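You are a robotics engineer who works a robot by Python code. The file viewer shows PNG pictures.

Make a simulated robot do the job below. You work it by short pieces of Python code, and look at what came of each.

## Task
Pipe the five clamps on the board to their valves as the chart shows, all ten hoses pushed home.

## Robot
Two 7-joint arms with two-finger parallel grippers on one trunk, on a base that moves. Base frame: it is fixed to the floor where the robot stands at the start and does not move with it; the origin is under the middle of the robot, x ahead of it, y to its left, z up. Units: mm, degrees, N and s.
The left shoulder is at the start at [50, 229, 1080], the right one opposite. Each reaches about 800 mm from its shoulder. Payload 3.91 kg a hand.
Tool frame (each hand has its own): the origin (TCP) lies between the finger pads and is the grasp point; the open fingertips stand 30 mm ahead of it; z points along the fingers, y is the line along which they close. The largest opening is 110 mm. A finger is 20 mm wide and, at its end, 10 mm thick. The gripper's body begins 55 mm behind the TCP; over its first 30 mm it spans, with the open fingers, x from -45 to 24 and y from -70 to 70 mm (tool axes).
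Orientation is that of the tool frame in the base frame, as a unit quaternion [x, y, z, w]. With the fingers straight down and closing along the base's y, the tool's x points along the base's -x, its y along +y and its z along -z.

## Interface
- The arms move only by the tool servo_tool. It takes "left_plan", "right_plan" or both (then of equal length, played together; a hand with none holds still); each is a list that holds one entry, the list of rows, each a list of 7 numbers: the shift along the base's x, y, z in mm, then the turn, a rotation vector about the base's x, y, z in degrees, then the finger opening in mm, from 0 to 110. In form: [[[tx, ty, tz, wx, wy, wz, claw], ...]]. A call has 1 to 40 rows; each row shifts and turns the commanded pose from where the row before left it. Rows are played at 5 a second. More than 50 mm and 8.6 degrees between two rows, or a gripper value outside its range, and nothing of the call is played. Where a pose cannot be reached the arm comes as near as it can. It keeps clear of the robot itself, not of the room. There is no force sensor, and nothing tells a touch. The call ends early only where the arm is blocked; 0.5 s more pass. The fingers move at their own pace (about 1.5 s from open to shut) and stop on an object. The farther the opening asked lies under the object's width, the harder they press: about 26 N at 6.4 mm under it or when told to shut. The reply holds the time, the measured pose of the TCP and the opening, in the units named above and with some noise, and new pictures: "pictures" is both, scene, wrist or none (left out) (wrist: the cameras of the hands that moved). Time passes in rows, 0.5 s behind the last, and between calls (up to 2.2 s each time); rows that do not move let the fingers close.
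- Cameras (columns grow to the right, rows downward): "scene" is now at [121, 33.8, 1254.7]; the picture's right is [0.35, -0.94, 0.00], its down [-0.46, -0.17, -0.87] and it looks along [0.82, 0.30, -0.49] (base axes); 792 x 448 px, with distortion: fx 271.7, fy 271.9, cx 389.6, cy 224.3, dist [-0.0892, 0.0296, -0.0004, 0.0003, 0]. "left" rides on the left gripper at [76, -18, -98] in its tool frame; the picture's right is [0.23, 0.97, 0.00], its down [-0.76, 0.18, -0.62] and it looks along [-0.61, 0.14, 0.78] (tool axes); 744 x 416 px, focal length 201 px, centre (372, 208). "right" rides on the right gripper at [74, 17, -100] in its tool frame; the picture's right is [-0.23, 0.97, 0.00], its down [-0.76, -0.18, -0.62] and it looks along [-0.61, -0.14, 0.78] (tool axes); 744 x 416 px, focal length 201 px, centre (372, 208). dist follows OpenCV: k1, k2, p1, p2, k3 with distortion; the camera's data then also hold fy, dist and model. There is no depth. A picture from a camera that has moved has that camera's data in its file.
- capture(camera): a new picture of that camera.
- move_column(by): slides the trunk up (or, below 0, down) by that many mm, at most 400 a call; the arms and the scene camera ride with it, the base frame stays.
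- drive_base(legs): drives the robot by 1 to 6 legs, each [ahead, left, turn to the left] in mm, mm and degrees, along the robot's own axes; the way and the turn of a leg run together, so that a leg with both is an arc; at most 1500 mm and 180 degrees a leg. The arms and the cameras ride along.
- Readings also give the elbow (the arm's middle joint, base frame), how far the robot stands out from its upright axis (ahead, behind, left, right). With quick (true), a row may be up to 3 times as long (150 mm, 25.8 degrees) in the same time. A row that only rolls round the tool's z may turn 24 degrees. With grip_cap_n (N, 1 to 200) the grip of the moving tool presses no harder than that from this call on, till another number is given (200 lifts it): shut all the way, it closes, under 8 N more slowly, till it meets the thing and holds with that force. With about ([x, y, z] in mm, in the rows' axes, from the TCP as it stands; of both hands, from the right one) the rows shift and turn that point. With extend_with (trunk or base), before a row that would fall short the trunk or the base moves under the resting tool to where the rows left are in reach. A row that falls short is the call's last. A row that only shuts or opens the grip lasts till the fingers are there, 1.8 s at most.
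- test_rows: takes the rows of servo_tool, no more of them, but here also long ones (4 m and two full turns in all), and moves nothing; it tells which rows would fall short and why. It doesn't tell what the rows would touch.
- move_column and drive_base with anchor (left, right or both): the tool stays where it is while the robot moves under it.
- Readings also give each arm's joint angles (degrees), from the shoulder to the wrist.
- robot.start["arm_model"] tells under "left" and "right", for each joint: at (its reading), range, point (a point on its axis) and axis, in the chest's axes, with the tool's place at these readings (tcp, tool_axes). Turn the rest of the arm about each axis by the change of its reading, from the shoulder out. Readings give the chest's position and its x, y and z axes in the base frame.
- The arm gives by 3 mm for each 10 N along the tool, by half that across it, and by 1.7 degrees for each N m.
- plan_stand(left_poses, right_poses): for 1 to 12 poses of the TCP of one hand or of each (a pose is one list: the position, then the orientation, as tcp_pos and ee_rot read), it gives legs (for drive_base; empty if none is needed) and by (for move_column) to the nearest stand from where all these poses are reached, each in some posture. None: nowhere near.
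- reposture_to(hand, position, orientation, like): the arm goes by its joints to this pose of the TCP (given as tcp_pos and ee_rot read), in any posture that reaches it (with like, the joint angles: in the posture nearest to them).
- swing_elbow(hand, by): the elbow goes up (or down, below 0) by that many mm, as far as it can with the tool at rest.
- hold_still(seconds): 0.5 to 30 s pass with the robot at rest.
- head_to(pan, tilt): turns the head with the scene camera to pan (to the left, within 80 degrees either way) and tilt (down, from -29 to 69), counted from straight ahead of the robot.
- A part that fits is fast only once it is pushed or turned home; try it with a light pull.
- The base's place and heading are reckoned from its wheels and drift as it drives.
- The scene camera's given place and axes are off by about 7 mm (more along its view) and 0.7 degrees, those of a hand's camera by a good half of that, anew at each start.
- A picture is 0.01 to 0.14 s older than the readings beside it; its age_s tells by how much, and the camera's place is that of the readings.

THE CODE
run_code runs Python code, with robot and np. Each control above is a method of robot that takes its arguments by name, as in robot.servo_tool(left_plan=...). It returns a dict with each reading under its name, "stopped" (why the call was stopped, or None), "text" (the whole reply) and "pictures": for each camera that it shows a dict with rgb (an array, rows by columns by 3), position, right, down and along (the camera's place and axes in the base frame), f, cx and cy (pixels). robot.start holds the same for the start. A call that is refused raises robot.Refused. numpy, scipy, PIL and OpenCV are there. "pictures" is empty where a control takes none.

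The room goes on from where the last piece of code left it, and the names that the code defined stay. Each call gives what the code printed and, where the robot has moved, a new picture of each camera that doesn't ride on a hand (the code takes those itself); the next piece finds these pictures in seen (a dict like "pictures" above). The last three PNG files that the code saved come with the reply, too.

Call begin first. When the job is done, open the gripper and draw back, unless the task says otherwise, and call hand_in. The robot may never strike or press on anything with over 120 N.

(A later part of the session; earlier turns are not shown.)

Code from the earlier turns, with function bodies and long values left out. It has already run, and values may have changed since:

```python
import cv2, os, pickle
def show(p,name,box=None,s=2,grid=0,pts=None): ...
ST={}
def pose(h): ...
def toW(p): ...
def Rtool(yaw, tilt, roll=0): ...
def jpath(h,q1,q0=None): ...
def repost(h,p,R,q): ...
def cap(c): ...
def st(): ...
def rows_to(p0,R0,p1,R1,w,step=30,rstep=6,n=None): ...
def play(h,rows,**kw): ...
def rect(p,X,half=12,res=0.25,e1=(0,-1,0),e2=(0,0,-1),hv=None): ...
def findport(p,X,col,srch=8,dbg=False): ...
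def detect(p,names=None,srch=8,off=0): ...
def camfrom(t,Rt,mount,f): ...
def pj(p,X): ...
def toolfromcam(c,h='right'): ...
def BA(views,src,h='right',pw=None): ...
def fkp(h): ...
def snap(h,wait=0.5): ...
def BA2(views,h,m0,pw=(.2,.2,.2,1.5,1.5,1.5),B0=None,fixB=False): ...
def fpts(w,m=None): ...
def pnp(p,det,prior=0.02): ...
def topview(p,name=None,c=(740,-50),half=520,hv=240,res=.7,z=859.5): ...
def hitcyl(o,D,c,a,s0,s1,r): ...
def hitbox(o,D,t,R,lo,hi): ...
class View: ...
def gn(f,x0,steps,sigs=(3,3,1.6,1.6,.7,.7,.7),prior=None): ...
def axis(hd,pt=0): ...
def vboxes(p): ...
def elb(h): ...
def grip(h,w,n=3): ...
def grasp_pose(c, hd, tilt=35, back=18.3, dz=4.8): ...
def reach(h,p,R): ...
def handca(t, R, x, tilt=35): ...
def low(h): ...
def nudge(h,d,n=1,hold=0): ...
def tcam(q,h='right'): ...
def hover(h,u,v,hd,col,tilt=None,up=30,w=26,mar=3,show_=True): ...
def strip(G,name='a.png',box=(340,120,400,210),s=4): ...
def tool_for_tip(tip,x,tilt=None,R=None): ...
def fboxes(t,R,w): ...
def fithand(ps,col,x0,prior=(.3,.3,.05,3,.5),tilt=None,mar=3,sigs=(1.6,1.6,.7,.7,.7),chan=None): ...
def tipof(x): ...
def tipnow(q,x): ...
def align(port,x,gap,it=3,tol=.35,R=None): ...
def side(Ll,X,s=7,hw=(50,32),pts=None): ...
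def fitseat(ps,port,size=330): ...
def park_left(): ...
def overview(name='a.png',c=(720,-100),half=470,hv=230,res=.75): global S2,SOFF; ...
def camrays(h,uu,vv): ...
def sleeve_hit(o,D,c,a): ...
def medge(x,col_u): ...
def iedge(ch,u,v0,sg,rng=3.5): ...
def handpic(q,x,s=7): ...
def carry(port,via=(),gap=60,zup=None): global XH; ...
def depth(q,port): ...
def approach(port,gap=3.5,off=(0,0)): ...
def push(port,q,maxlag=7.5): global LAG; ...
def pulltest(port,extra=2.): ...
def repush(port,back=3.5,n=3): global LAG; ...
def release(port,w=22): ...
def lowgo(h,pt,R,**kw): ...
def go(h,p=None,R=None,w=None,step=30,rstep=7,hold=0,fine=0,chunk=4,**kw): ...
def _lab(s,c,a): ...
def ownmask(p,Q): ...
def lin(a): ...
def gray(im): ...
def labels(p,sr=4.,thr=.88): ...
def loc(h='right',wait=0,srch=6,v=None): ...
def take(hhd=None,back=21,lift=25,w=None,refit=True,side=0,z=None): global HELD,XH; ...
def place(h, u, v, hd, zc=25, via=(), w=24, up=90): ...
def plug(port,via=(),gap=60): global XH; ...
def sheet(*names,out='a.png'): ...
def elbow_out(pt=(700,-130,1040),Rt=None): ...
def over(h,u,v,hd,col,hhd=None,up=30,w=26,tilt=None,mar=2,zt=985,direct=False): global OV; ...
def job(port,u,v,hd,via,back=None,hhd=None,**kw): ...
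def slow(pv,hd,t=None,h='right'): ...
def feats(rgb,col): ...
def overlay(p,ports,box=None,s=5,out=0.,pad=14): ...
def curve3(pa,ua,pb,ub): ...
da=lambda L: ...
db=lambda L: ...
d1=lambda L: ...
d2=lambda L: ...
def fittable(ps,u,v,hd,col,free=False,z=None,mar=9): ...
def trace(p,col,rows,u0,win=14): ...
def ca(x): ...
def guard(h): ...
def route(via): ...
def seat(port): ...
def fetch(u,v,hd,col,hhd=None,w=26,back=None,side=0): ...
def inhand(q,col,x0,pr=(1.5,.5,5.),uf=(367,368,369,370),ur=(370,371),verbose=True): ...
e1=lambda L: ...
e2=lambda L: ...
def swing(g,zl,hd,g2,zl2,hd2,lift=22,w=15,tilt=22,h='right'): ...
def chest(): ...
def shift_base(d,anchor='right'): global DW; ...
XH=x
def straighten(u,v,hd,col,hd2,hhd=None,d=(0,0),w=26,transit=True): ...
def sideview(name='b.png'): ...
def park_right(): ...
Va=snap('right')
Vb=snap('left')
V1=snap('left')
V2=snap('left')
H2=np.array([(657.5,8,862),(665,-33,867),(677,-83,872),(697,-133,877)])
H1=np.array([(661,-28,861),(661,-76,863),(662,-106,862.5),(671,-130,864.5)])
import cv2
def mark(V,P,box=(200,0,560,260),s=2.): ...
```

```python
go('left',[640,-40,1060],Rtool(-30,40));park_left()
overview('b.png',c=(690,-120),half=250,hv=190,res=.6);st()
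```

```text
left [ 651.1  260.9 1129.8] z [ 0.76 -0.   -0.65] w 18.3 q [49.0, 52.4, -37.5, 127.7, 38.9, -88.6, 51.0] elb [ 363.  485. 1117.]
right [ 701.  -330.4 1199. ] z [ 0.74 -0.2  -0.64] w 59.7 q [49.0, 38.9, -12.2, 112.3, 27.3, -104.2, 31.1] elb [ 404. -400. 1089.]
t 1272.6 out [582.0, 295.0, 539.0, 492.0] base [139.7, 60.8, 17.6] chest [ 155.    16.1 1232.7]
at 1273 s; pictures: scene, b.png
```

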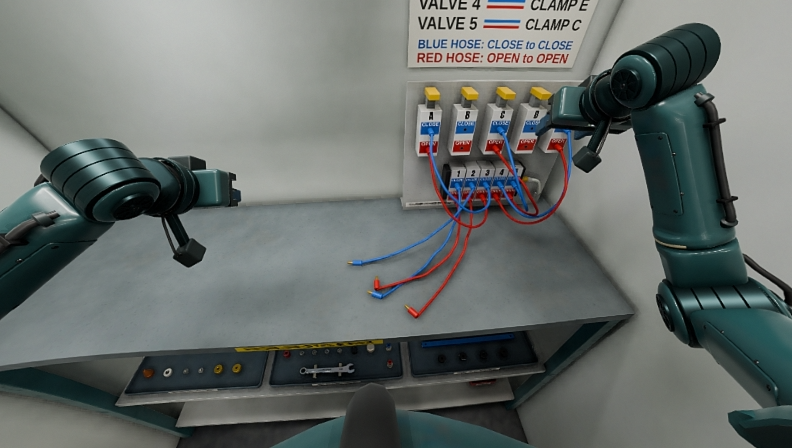

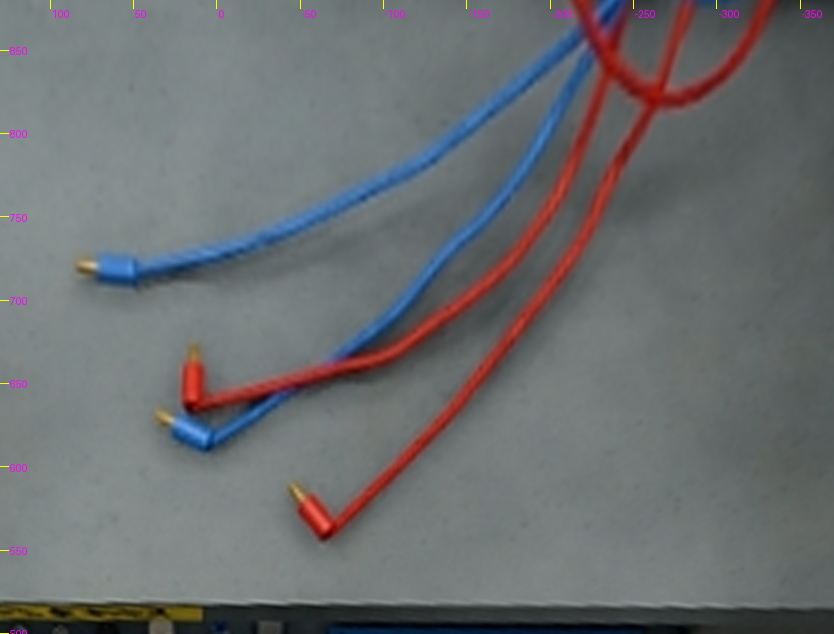

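```python
f=straighten(577,-52,38,'r',108);print(f)
if f is not False: print(over('right',f[0],f[1],108,'r',direct=True,up=25,w=26))
st()
```

```text
fit [579.6 -53.8 857.4] 37.3 18
refit [579.7 -53.8 857.4] 37.7 21
low [569.8 -61.4 850.3] want [570.2 -61.2 849.7]
w 11.7 11.7
inhand [12.3  7.4  0.2] tip [25.3  7.5  0.4] F184.5/116 F184.8/107 F184.8/100 F184.9/91 R158.8/1 R163.3/3 res [ 0.1  0.   0.  -0.2 -0.8 -3.8]
w 11.7
[555.29 -46.17 857.43]
fit [555.7 -45.3 857.4] 108.0 23
True
left [ 650.9  261.1 1129.8] z [ 0.76 -0.   -0.65] w 18.3 q [50.1, 53.0, -38.6, 127.7, 39.4, -88.2, 51.6] elb [ 359.  486. 1117.]
right [563.1 -68.8 908.4] z [-0.16  0.48 -0.86] w 25.7 q [36.3, 32.7, -47.1, 100.9, 74.4, -86.8, -58.7] elb [ 380. -364. 1023.]
t 1299.0 out [528.0, 295.0, 541.0, 458.0] base [139.7, 60.8, 17.6] chest [ 155.    15.9 1231.8]
at 1299 s; pictures: scene, a.png, b.png
```

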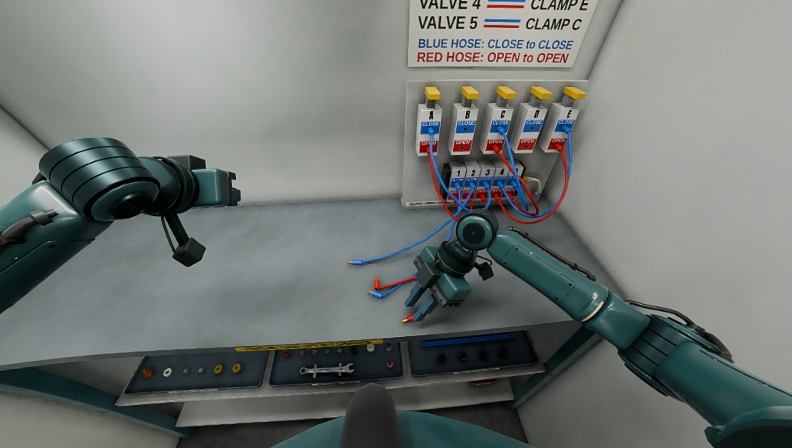

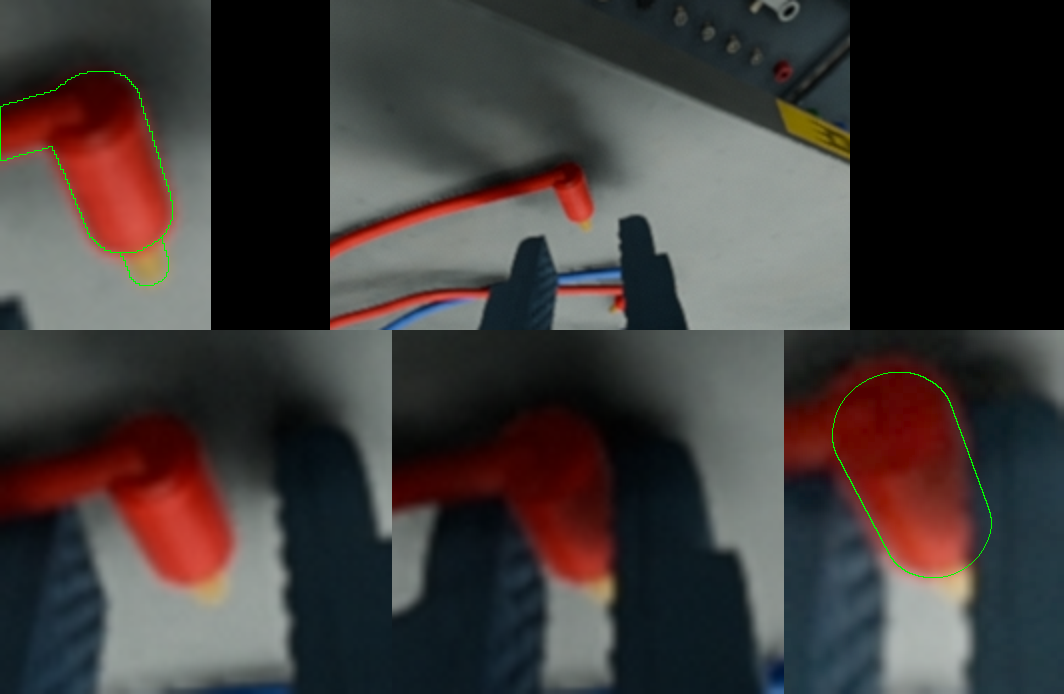

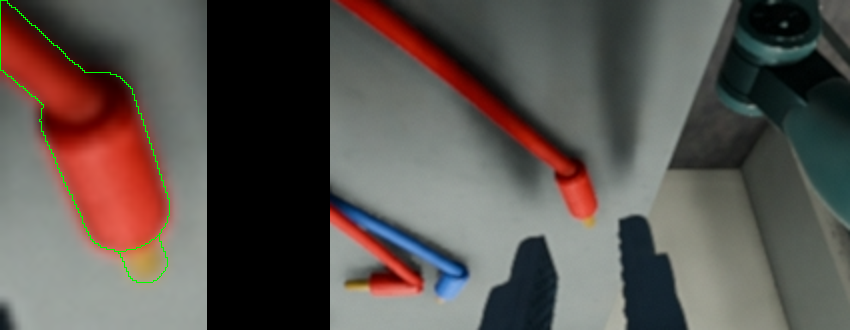

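```python
take(back=20.5,lift=20)
assert 18<XH[0]<23.5 and abs(XH[2])<6 and ST['right_width']>10.5
os.replace('a.png','b.png')
route([([600,-110,935],85,34),([625,-220,985],45,40),([640,-310,1050],15,40),([665,-365,1105],3,38)]);st()
```

```text
refit [555.3 -46.1 857.4] 108.0 14
low [562.  -64.7 850.7] want [561.6 -65.6 849.7]
w 11.5 11.5
inhand [19.   7.1  1.7] tip [32.   8.   0.4] F187.9/81 F188.2/81 F188.5/76 F188.7/72 R161.3/71 R162.2/78 res [-0.1  0.1  0.   0.   0.3 -0.1]
left [ 649.7  260.  1128.7] z [ 0.76 -0.   -0.65] w 18.3 q [49.8, 53.1, -38.7, 127.8, 39.1, -87.9, 51.7] elb [ 359.  488. 1119.]
right [ 664.6 -364.3 1106.9] z [ 0.62  0.03 -0.79] w 11.5 q [29.9, 38.6, 6.2, 111.8, 41.6, -102.3, 7.2] elb [ 347. -406. 1035.]
t 1321.8 out [532.0, 295.0, 541.0, 490.0] base [139.7, 60.8, 17.6] chest [ 154.3   17.  1233.1]
at 1322 s; pictures: scene, b.png
```

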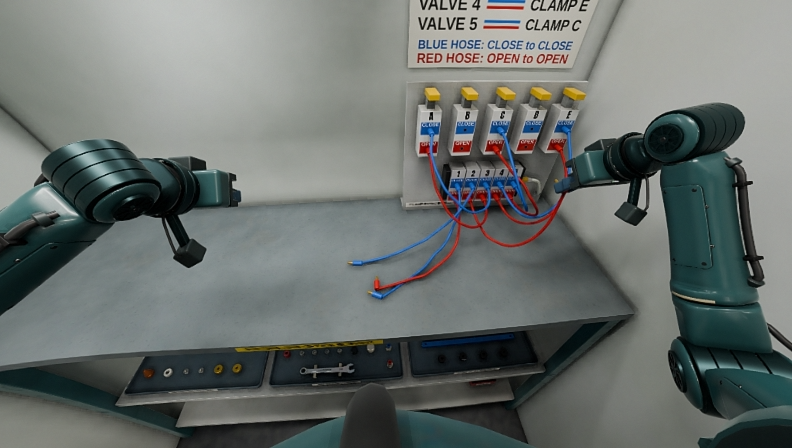

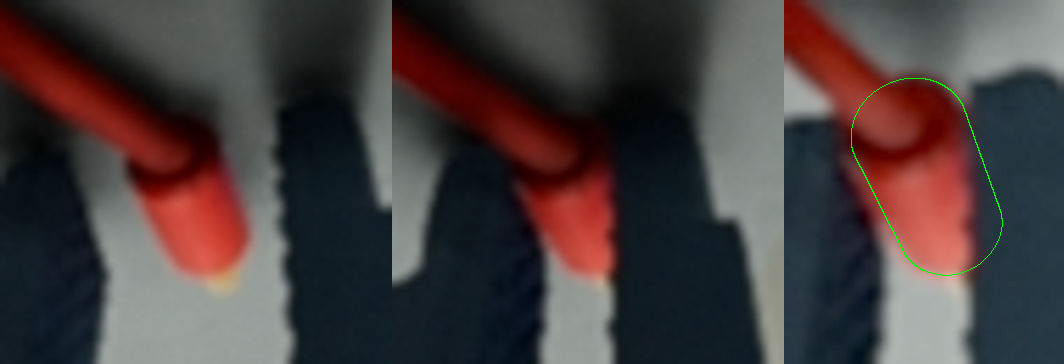

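```python
carry('Dr',via=[([750,-383,1105],0)]);st()
```

```text
inhand [18.8  7.1 -0.4] tip [31.8  6.9  0.4] F187.3/48 F187.6/54 F187.8/49 F187.9/51 R161.4/148 R162.2/141 res [-0.2  0.   0.1  0.1  0.1 -0.1]
n 38
left [ 649.7  260.  1128.7] z [ 0.76 -0.   -0.65] w 18.3 q [49.8, 53.1, -38.7, 127.8, 39.1, -87.9, 51.7] elb [ 359.  488. 1119.]
right [ 775.9 -384.3 1100.3] z [ 0.47 -0.   -0.88] w 11.5 q [55.6, 33.0, -10.6, 74.3, 34.0, -98.5, 1.1] elb [ 435. -375. 1099.]
t 1326.1 out [641.0, 295.0, 541.0, 463.0] base [139.7, 60.8, 17.6] chest [ 154.3   17.  1233.2]
at 1326 s; pictures: scene, a.png
```

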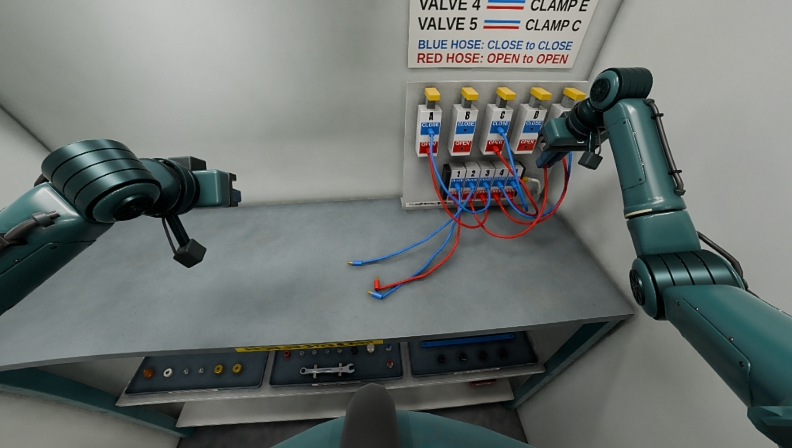

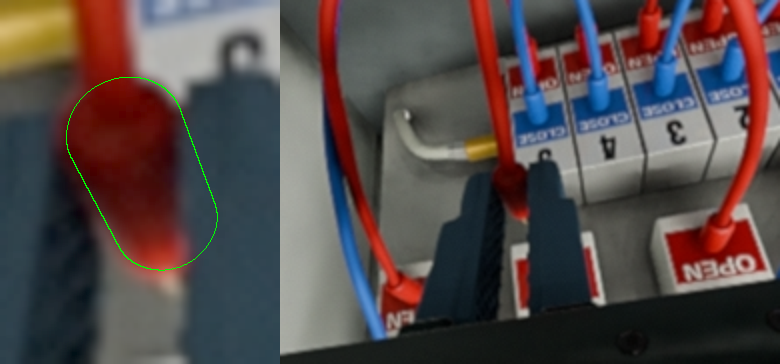

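```python
print(seat('Dr'));st()
```

```text
align Dr err [ 0.29  0.11 -0.27] n 42 it 2
-0.8>-0.2(-0.4,1.1) 2.2>2.4(0.2,-0.0) 5.2>3.4(0.2,-0.1) 8.2>6.2(0.2,-0.1) 11.2>7.6(0.2,-0.1) 13.2>8.4(0.2,-0.1) 15.2>12.2(0.2,-0.1) 17.2>12.3(0.2,-0.1)
pull: 12.3 -> 12.3
n 51
True
left [ 650.9  261.2 1128.3] z [ 0.76 -0.01 -0.65] w 18.3 q [49.8, 53.1, -38.7, 127.8, 39.1, -87.9, 51.7] elb [ 359.  488. 1119.]
right [ 810.9 -382.2 1150.7] z [ 0.51 -0.01 -0.86] w 22.4 q [67.7, 29.7, -13.6, 62.4, 31.2, -96.8, -2.1] elb [ 466. -361. 1150.]
t 1338.0 out [677.0, 295.0, 541.0, 462.0] base [139.7, 60.8, 17.6] chest [ 154.3   16.5 1232.7]
at 1338 s; pictures: scene, a.png
```

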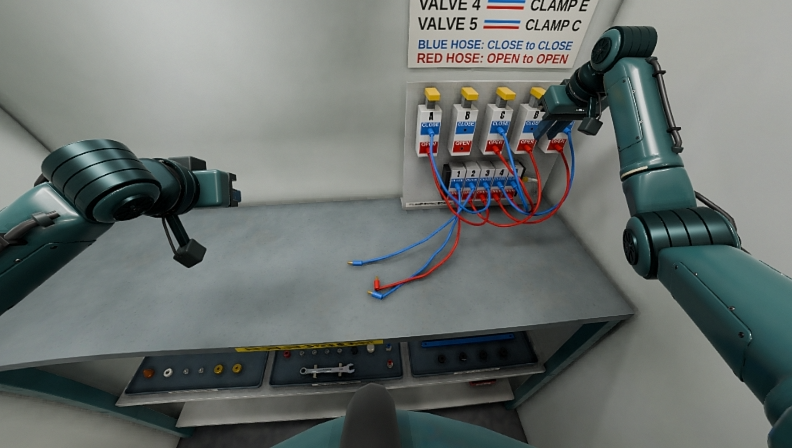

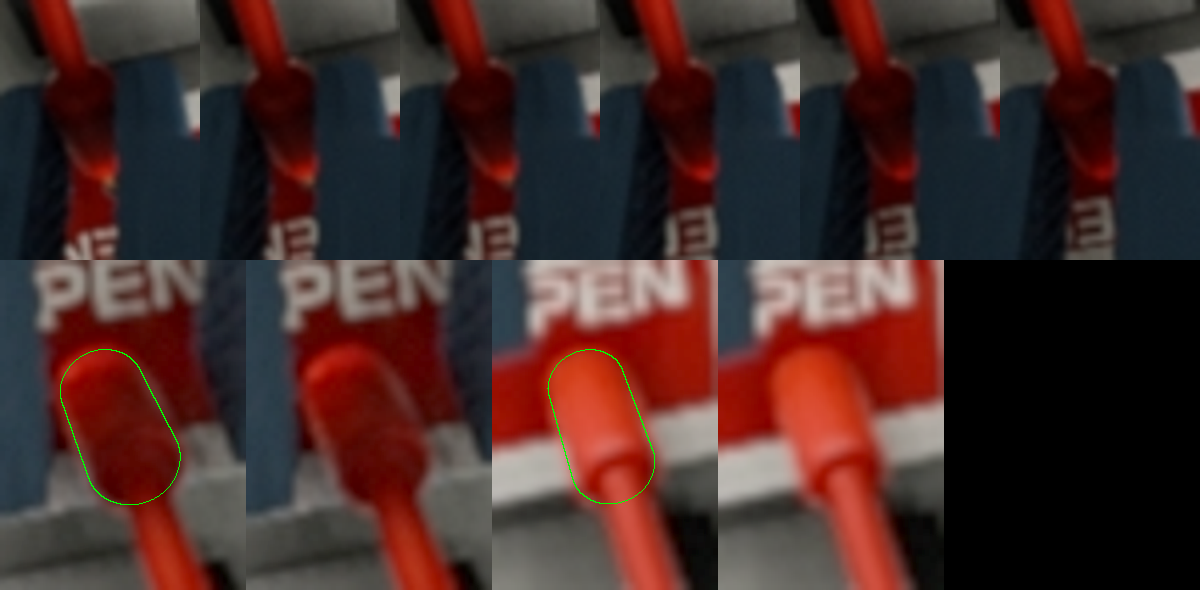

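```python
park_right()
overview('c.png',c=(690,-120),half=250,hv=190,res=.6)
go('right',[660,-150,1130],Rtool(15,45),w=26,chunk=3)
print(fetch(720,71,87,'b'));st()
```

```text
fit [718.   70.1 857.4] 84.4 26
refit [717.8  69.7 857.4] 84.7 23
low [716.1  46.9 849.9] want [715.8  48.3 849.7]
w 11.5 11.5
inhand [22.1  7.5  1.7] tip [35.1  8.3  0.4] F189.3/88 F189.9/86 F190.3/79 F190.7/70 R163.9/131 R164.4/136 res [-0.   0.   0.  -0.1 -0.  -0. ]
True
left [ 650.9  261.2 1128.3] z [ 0.76 -0.01 -0.65] w 18.3 q [49.8, 53.1, -38.7, 127.8, 39.1, -87.9, 51.7] elb [ 360.  490. 1115.]
right [715.6  41.6 901.8] z [ 0.06  0.5  -0.86] w 11.5 q [49.4, 3.1, -41.9, 59.1, 55.8, -78.0, -51.4] elb [ 451. -214. 1043.]
t 1357.1 out [617.0, 295.0, 541.0, 304.0] base [139.7, 60.8, 17.6] chest [ 153.1   16.8 1232.9]
at 1357 s; pictures: scene, c.png, a.png
```

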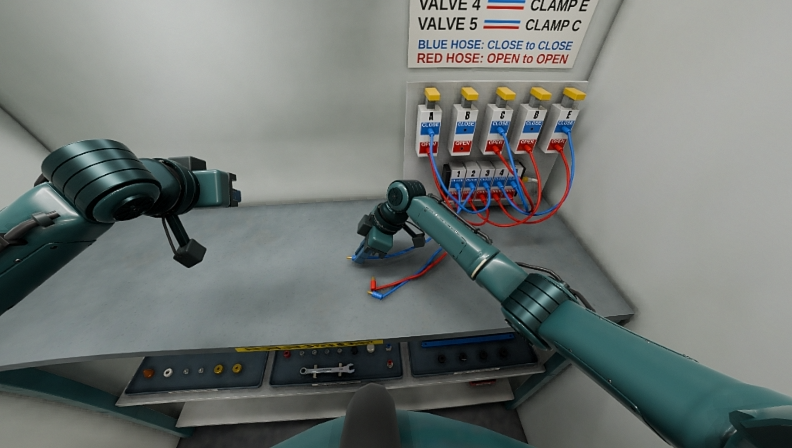

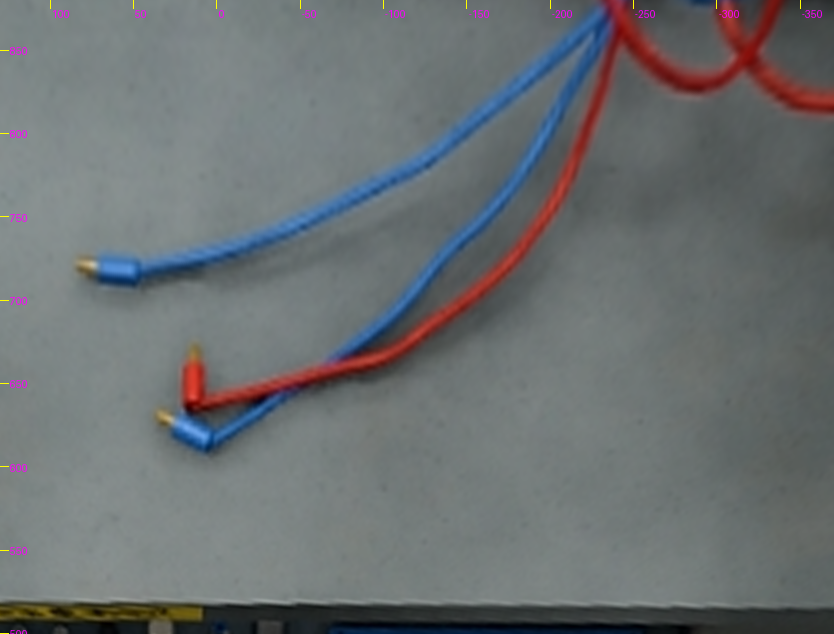

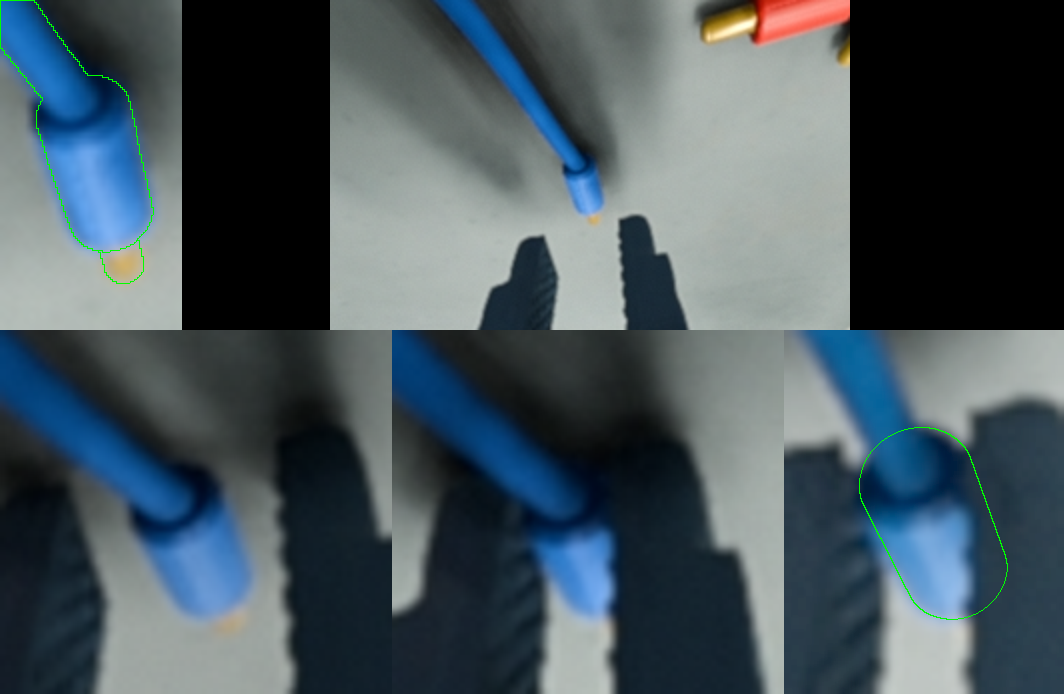

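```python
route([([690,20,950],84,32),([620,-70,985],70,36),([600,-200,1020],40,40),([625,-300,1075],12,40)]);st()
go('left',[700,-20,1080],Rtool(-62,55),w=105);Vb=snap('left');show(np.array(show(Vb,None,box=(100,0,650,300),s=2.4))[::-1,::-1],'b.png',s=1)
S=cap('scene');show(S,'a.png',box=(400,80,640,280),s=5)
```

```text
left [ 650.9  261.1 1128.3] z [ 0.76 -0.01 -0.65] w 18.3 q [50.0, 53.0, -38.6, 127.7, 39.3, -88.1, 51.7] elb [ 358.  488. 1115.]
right [ 626.  -297.4 1072.5] z [ 0.63  0.13 -0.77] w 11.5 q [19.0, 37.1, 5.2, 124.6, 44.3, -98.3, 9.1] elb [ 309. -395. 1007.]
t 1369.4 out [528.0, 295.0, 541.0, 487.0] base [139.7, 60.8, 17.6] chest [ 155.4   16.3 1231.8]
at 1373 s; pictures: scene, b.png, a.png
```

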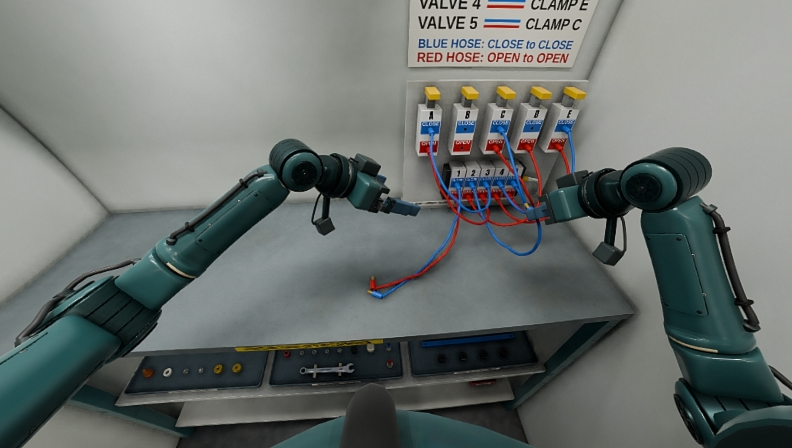

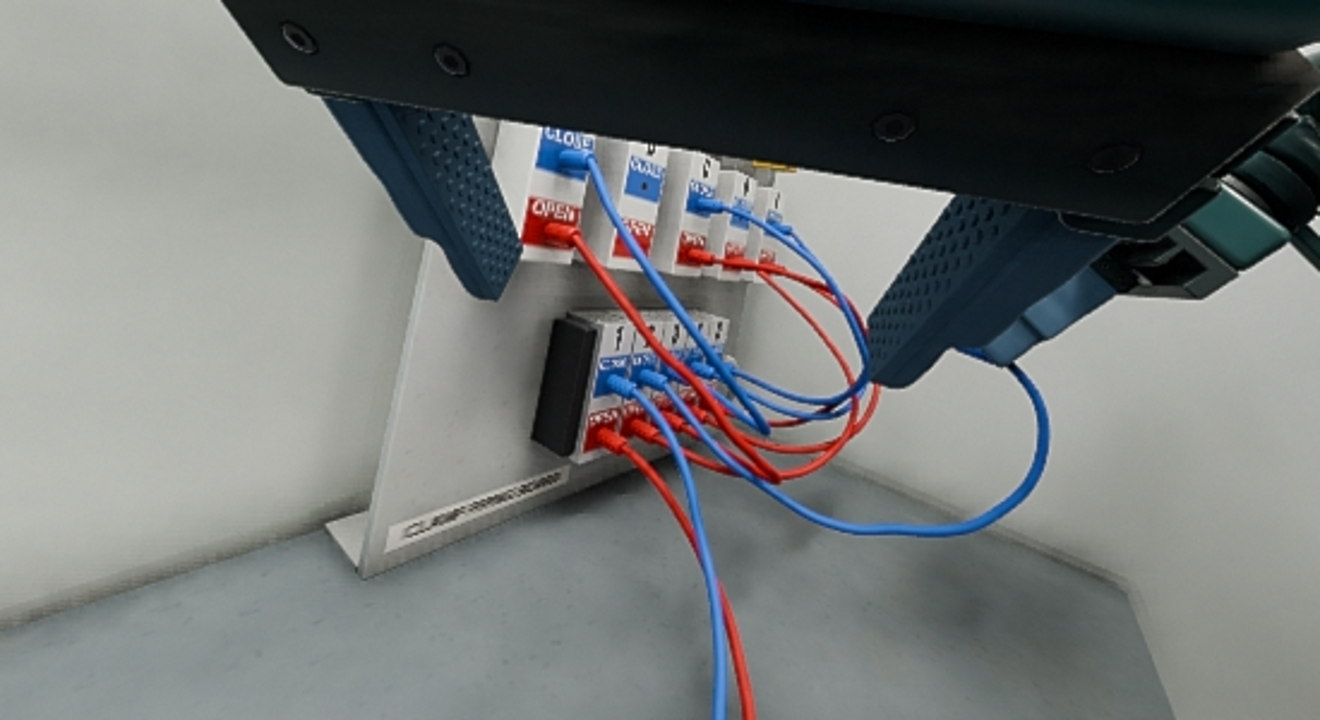

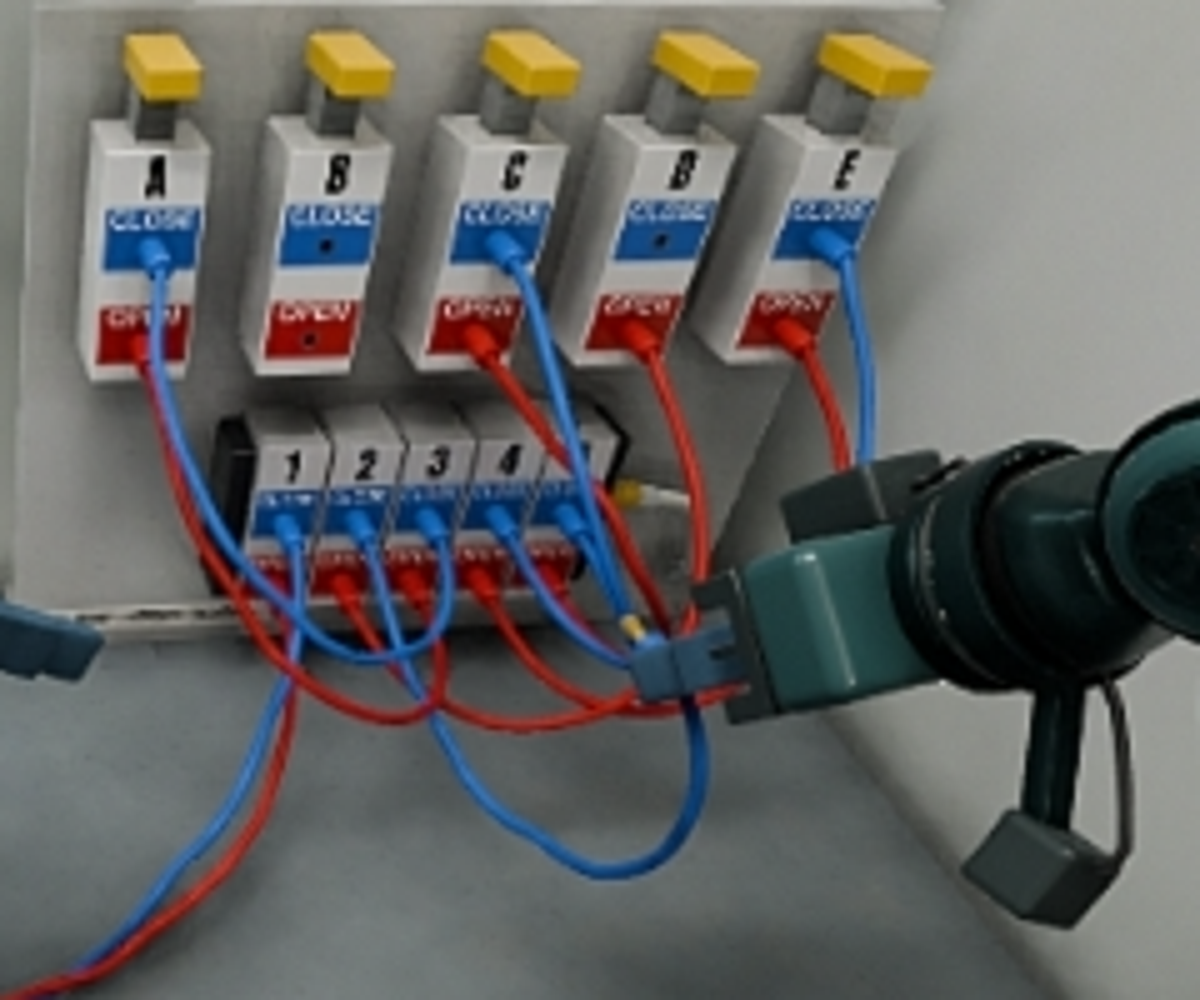

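```python
route([([680,-365,1140],3,38)])
carry('Db',via=[([750,-383,1153],0)]);st()
Vb=snap('left');show(np.array(show(Vb,None,box=(250,20,520,230),s=3.4))[::-1,::-1],'b.png',s=1)
```

```text
inhand [22.3  7.5  0.2] tip [35.3  7.6  0.4] F188.5/85 F194.2/69 F194.1/60 F190.4/110 R164.1/56 R164.5/57 res [ 0.5 -4.5 -4.  -0.1 -0.   0.1]
n 43
left [ 697.9  -20.  1078.7] z [ 0.39 -0.72 -0.57] w 105.1 q [58.4, 21.5, -55.3, 94.5, 64.2, -56.5, -4.6] elb [ 460.  346. 1087.]
right [ 770.9 -382.6 1149.7] z [ 0.48 -0.01 -0.88] w 11.5 q [62.4, 36.0, -15.6, 74.5, 38.5, -102.1, 4.1] elb [ 444. -390. 1134.]
t 1380.9 out [636.0, 295.0, 398.0, 474.0] base [139.7, 60.8, 17.6] chest [ 155.1   17.7 1231.9]
at 1382 s; pictures: scene, a.png, b.png
```

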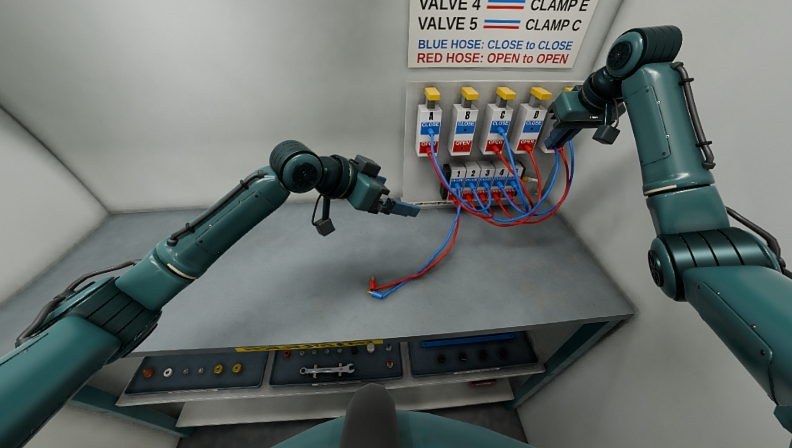

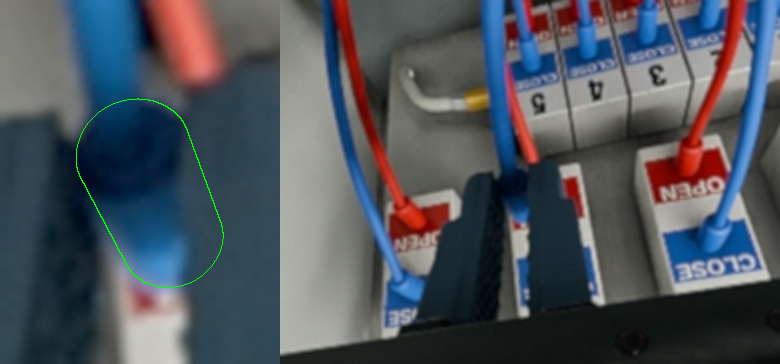

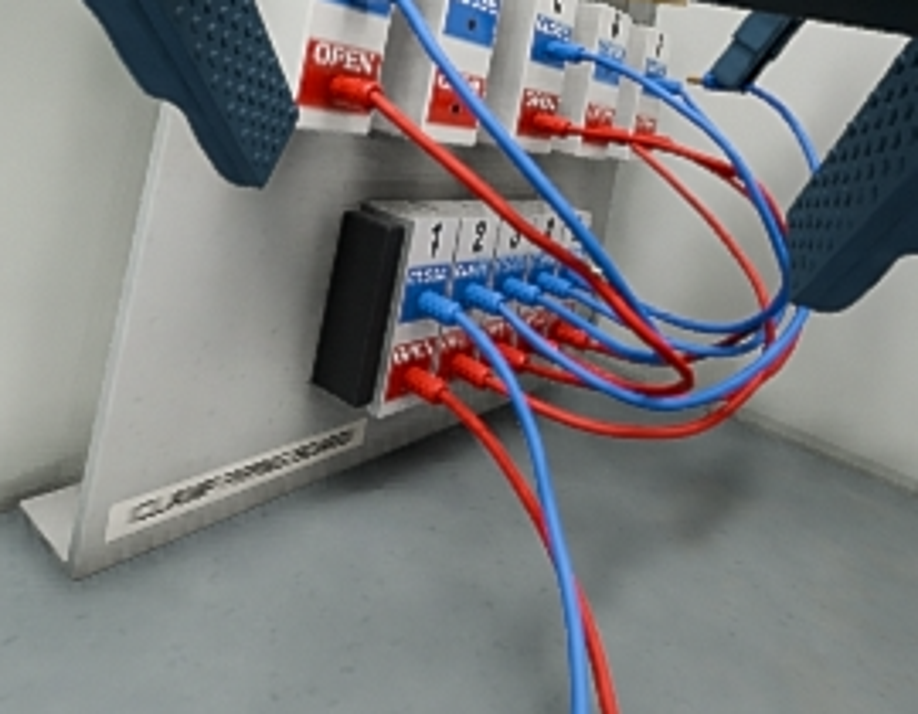

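```python
print(seat('Db'));st()
```

```text
align Db err [0.37 0.35 0.02] n 50 it 3
-0.9>-1.2(-0.7,-0.9) 2.1>2.1(0.1,0.3) 5.1>3.3(0.1,0.3) 8.1>5.9(0.1,0.3) 11.1>7.0(0.1,0.3) 14.1>10.9(0.1,0.2) 16.1>12.0(0.1,0.2) 18.1>12.0(0.1,0.2)
pull: 12.0 -> 12.0
n 49
True
left [ 698.8  -19.7 1078.8] z [ 0.39 -0.72 -0.57] w 105.1 q [58.4, 21.5, -55.3, 94.5, 64.2, -56.5, -4.6] elb [ 460.  346. 1087.]
right [ 807.1 -384.9 1199.5] z [ 0.49 -0.   -0.87] w 22.8 q [75.7, 31.3, -18.9, 59.2, 35.2, -100.4, -1.1] elb [ 471. -363. 1187.]
t 1394.2 out [672.0, 295.0, 398.0, 463.0] base [139.7, 60.8, 17.6] chest [ 154.3   16.4 1232.9]
at 1394 s; pictures: scene, a.png
```

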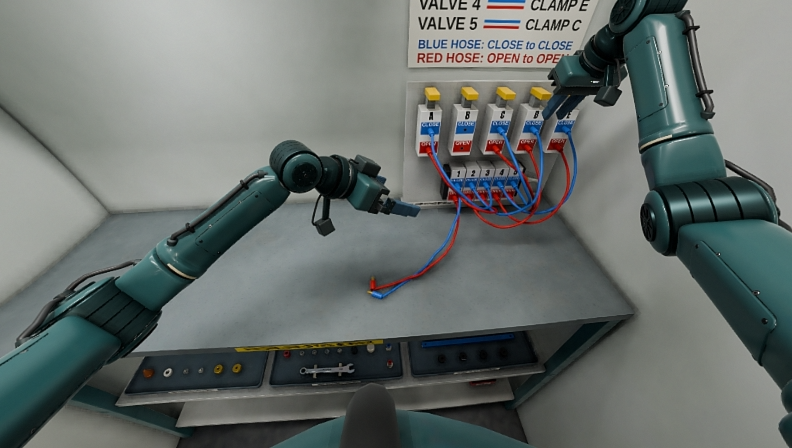

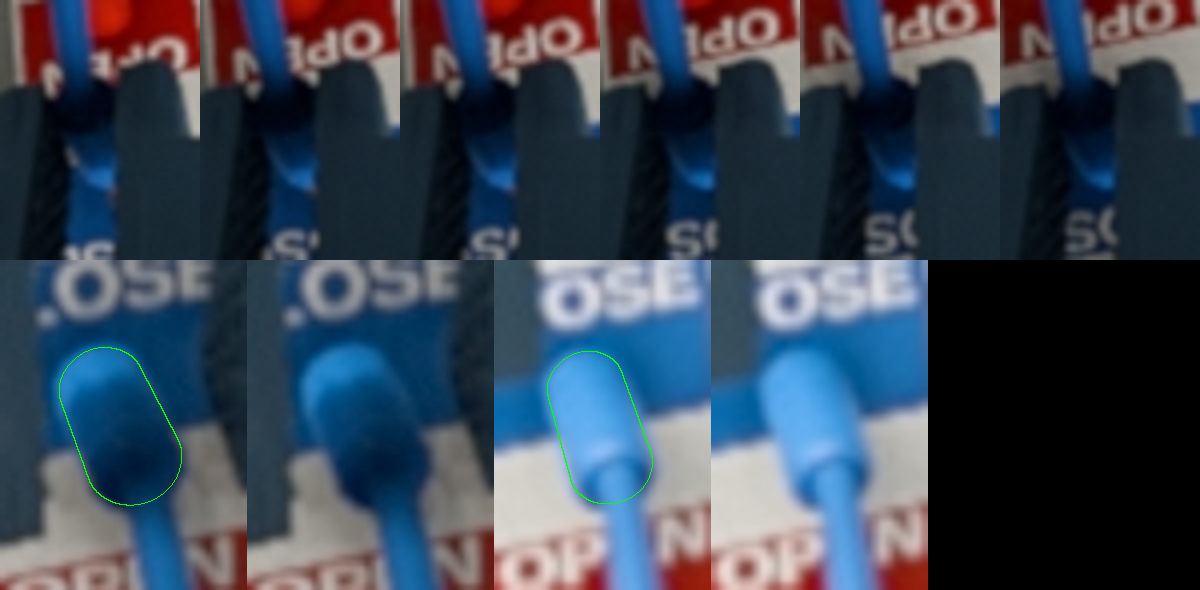

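```python
park_right();park_left();grip('left',20)
overview('b.png',c=(660,-60),half=150,hv=110,res=.35);st()
```

```text
left [ 648.8  260.9 1129.2] z [ 0.77 -0.01 -0.64] w 19.6 q [50.1, 53.5, -38.9, 128.2, 39.1, -87.7, 51.7] elb [ 359.  488. 1116.]
right [ 702.  -331.  1200.7] z [ 0.74 -0.2  -0.64] w 22.8 q [49.5, 38.5, -12.0, 111.9, 27.2, -104.7, 30.7] elb [ 409. -400. 1086.]
t 1402.1 out [577.0, 295.0, 542.0, 490.0] base [139.7, 60.8, 17.6] chest [ 155.2   15.9 1230.5]
at 1402 s; pictures: scene, b.png
```

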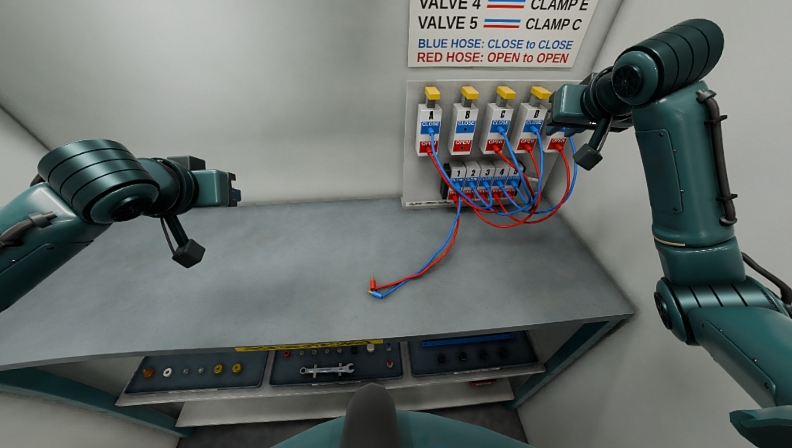

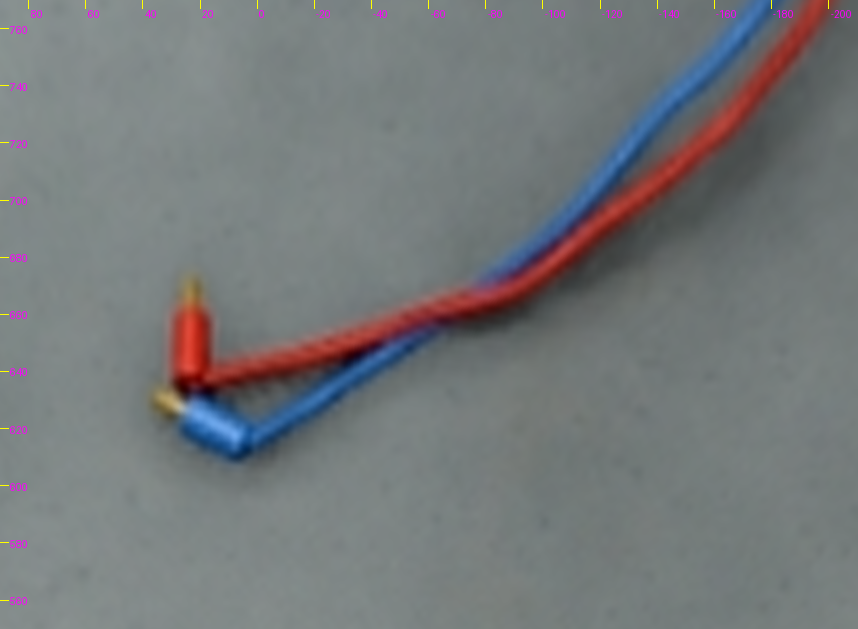

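```python
go('right',[660,-150,1130],Rtool(10,45),w=24,chunk=3)
f=straighten(660,23,0,'r',80,d=(38,24),w=24);print(f)
if f is not False: print(over('right',f[0],f[1],80,'r',direct=True,up=25,w=26))
st()
```

```text
fit [660.7  22.  857.4] -3.4 229
False
left [ 648.8  260.9 1129.2] z [ 0.77 -0.01 -0.64] w 19.6 q [49.9, 53.5, -39.0, 128.2, 38.9, -87.5, 51.8] elb [ 359.  489. 1119.]
right [635.2  24.4 908.9] z [ 0.5   0.   -0.86] w 23.3 q [32.7, 4.0, -52.2, 96.1, 4.2, -94.6, 53.3] elb [ 386. -212.  979.]
t 1411.7 out [527.0, 295.0, 543.0, 296.0] base [139.7, 60.8, 17.6] chest [ 154.1   15.9 1231.6]
at 1412 s; pictures: scene, b.png
```

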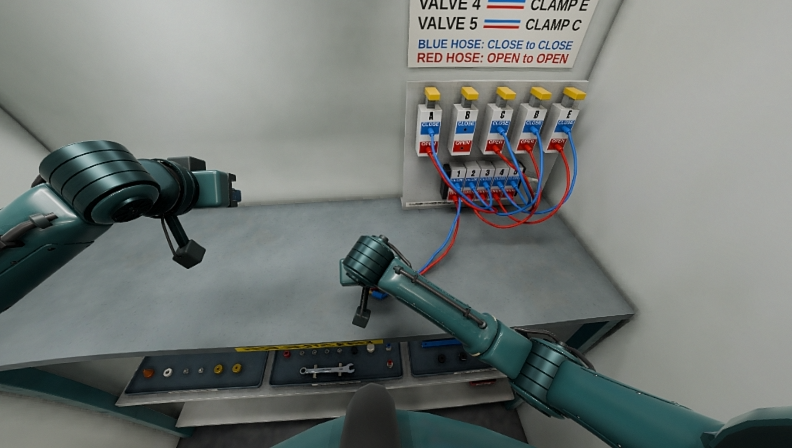

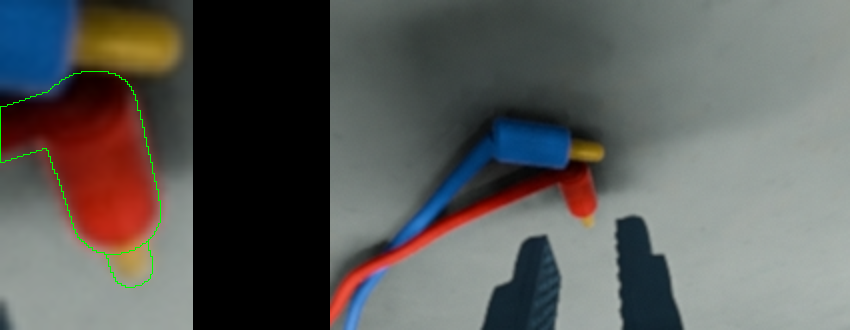

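```python
take(back=12,lift=4,refit=False)
assert ST['right_width']>10
j=OV['c']-axis(OV['hd'])*22;f=j+axis(80)*22+[38,24,0]
place('right',f[0],f[1],80,zc=4,up=30,w=22);print(f)
print(over('right',f[0],f[1],80,'r',direct=True,up=25,w=26));st()
```

```text
low [648.8  22.2 849.8] want [648.7  22.7 849.7]
w 11.5 11.5
inhand [11.   7.2 -5.2] tip [24.   4.6  0.4] F182.2/144 F182.3/135 F182.3/120 F182.0/98 R155.7/-1 R162.1/2 res [ 0.   0.  -0.1  0.1  1.9 -2.6]
w 11.6
[680.54  68.94 857.43]
fit [680.8  63.2 857.4] 86.4 27
True
left [ 648.8  260.9 1129.2] z [ 0.77 -0.01 -0.64] w 19.6 q [49.9, 53.5, -39.0, 128.2, 38.9, -87.5, 51.8] elb [ 359.  489. 1119.]
right [676.2  45.1 908.3] z [ 0.09  0.49 -0.86] w 25.5 q [49.1, 12.2, -54.6, 75.4, 61.2, -73.4, -34.0] elb [ 445. -258. 1039.]
t 1427.0 out [576.0, 295.0, 543.0, 351.0] base [139.7, 60.8, 17.6] chest [ 154.1   15.9 1232. ]
at 1427 s; pictures: scene, a.png, b.png
```

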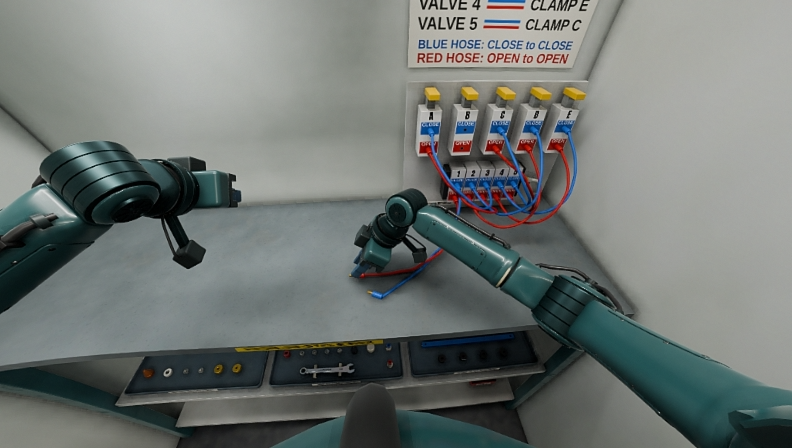

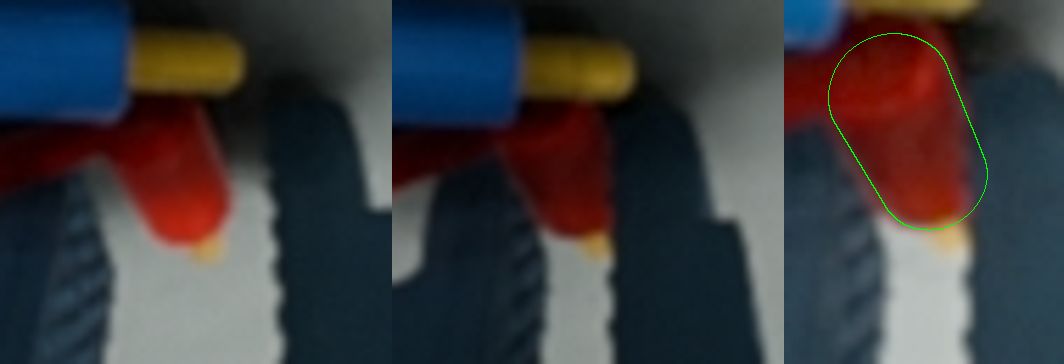

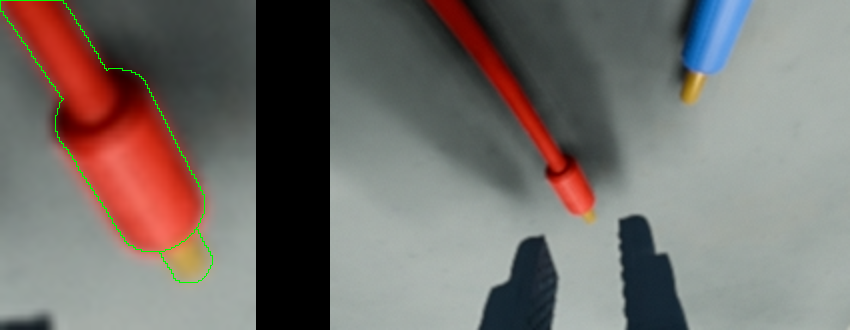

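```python
take(back=20.5,lift=20)
assert 18<XH[0]<23.5 and abs(XH[2])<6 and ST['right_width']>10.5
os.replace('a.png','b.png')
route([([660,10,950],84,32),([630,-80,1000],55,38),([640,-170,1060],20,40),([680,-205,1102],3,38)])
carry('Br',via=[([750,-215,1105],0)]);st()
```

```text
refit [680.7  63.2 857.4] 86.5 15
low [678.7  43.5 850.7] want [679.5  42.8 849.7]
w 11.1 11.1
inhand [19.8  7.2  1.4] tip [32.8  7.9  0.4] F188.1/99 F188.6/96 F188.9/84 F189.2/74 R162.0/113 R162.8/117 res [ 0.   0.   0.  -0.1  0.2 -0. ]
inhand [19.6  7.1 -2. ] tip [32.6  6.1  0.4] F187.2/41 F187.5/49 F187.7/42 F188.1/37 R162.0/166 R162.7/166 res [-0.1  0.1  0.2 -0.1  0.  -0. ]
n 28
left [ 648.8  260.9 1129.2] z [ 0.77 -0.01 -0.64] w 19.6 q [49.9, 53.5, -39.0, 128.2, 38.9, -87.5, 51.8] elb [ 359.  489. 1119.]
right [ 777.1 -214.5 1099.5] z [ 0.48 -0.01 -0.88] w 11.1 q [62.3, 28.5, -36.9, 84.0, 40.2, -97.6, 29.4] elb [ 461. -350. 1117.]
t 1447.8 out [644.0, 295.0, 542.0, 440.0] base [139.7, 60.8, 17.6] chest [ 154.1   15.9 1231.6]
at 1448 s; pictures: scene, b.png, a.png
```

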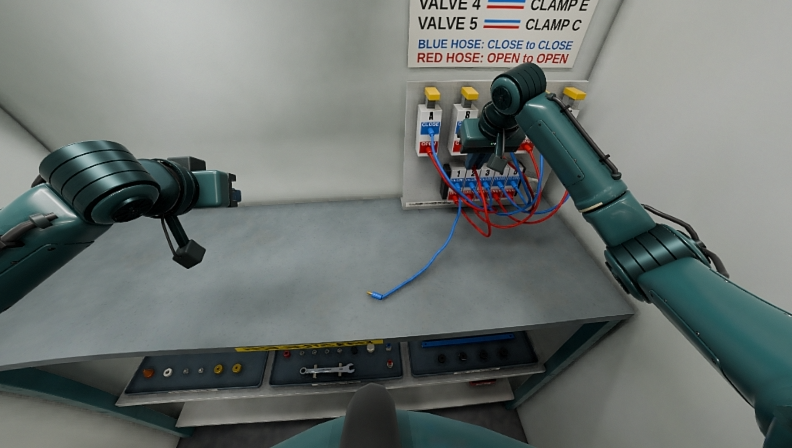

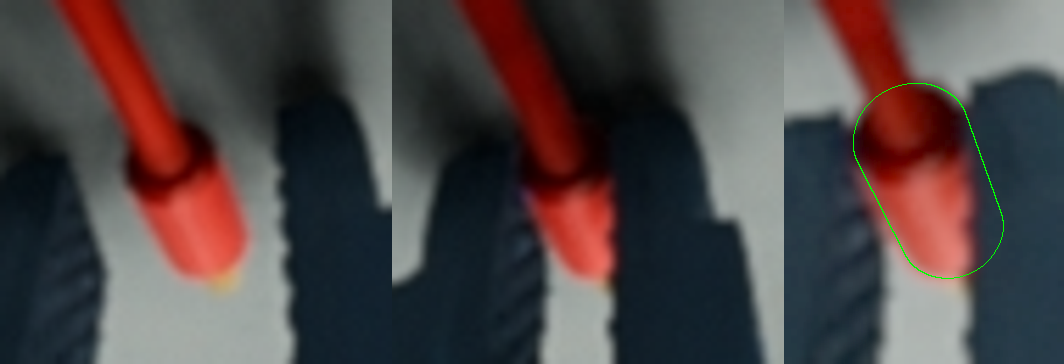

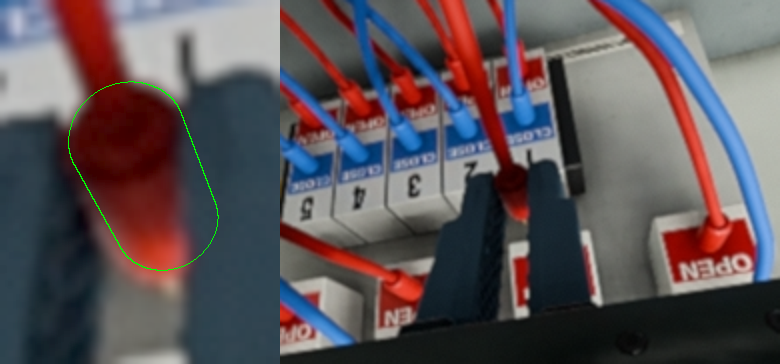

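```python
print(seat('Br'));st()
```

```text
align Br err [ 0.01  0.45 -0.68] n 35 it 4
-0.5>-0.5(0.2,-0.3) 2.5>1.0(0.1,-0.3) 5.5>3.8(0.1,-0.3) 8.5>5.0(0.1,-0.3) 11.5>6.0(0.1,-0.3) 14.5>10.2(0.1,-0.1) 16.5>10.6(0.1,-0.1) 18.5>10.7(0.1,-0.1) LIMIT
False
left [ 648.8  260.9 1128.9] z [ 0.77 -0.01 -0.64] w 19.6 q [50.0, 53.5, -39.0, 128.2, 38.9, -87.5, 51.8] elb [ 359.  489. 1119.]
right [ 846.8 -214.  1100.4] z [ 0.51 -0.01 -0.86] w 11.1 q [70.5, 20.3, -38.7, 60.3, 37.1, -86.7, 20.8] elb [ 493. -304. 1147.]
t 1461.5 out [715.0, 295.0, 542.0, 396.0] base [139.6, 60.8, 17.6] chest [ 152.7   16.4 1232.4]
at 1462 s; pictures: scene, b.png
```

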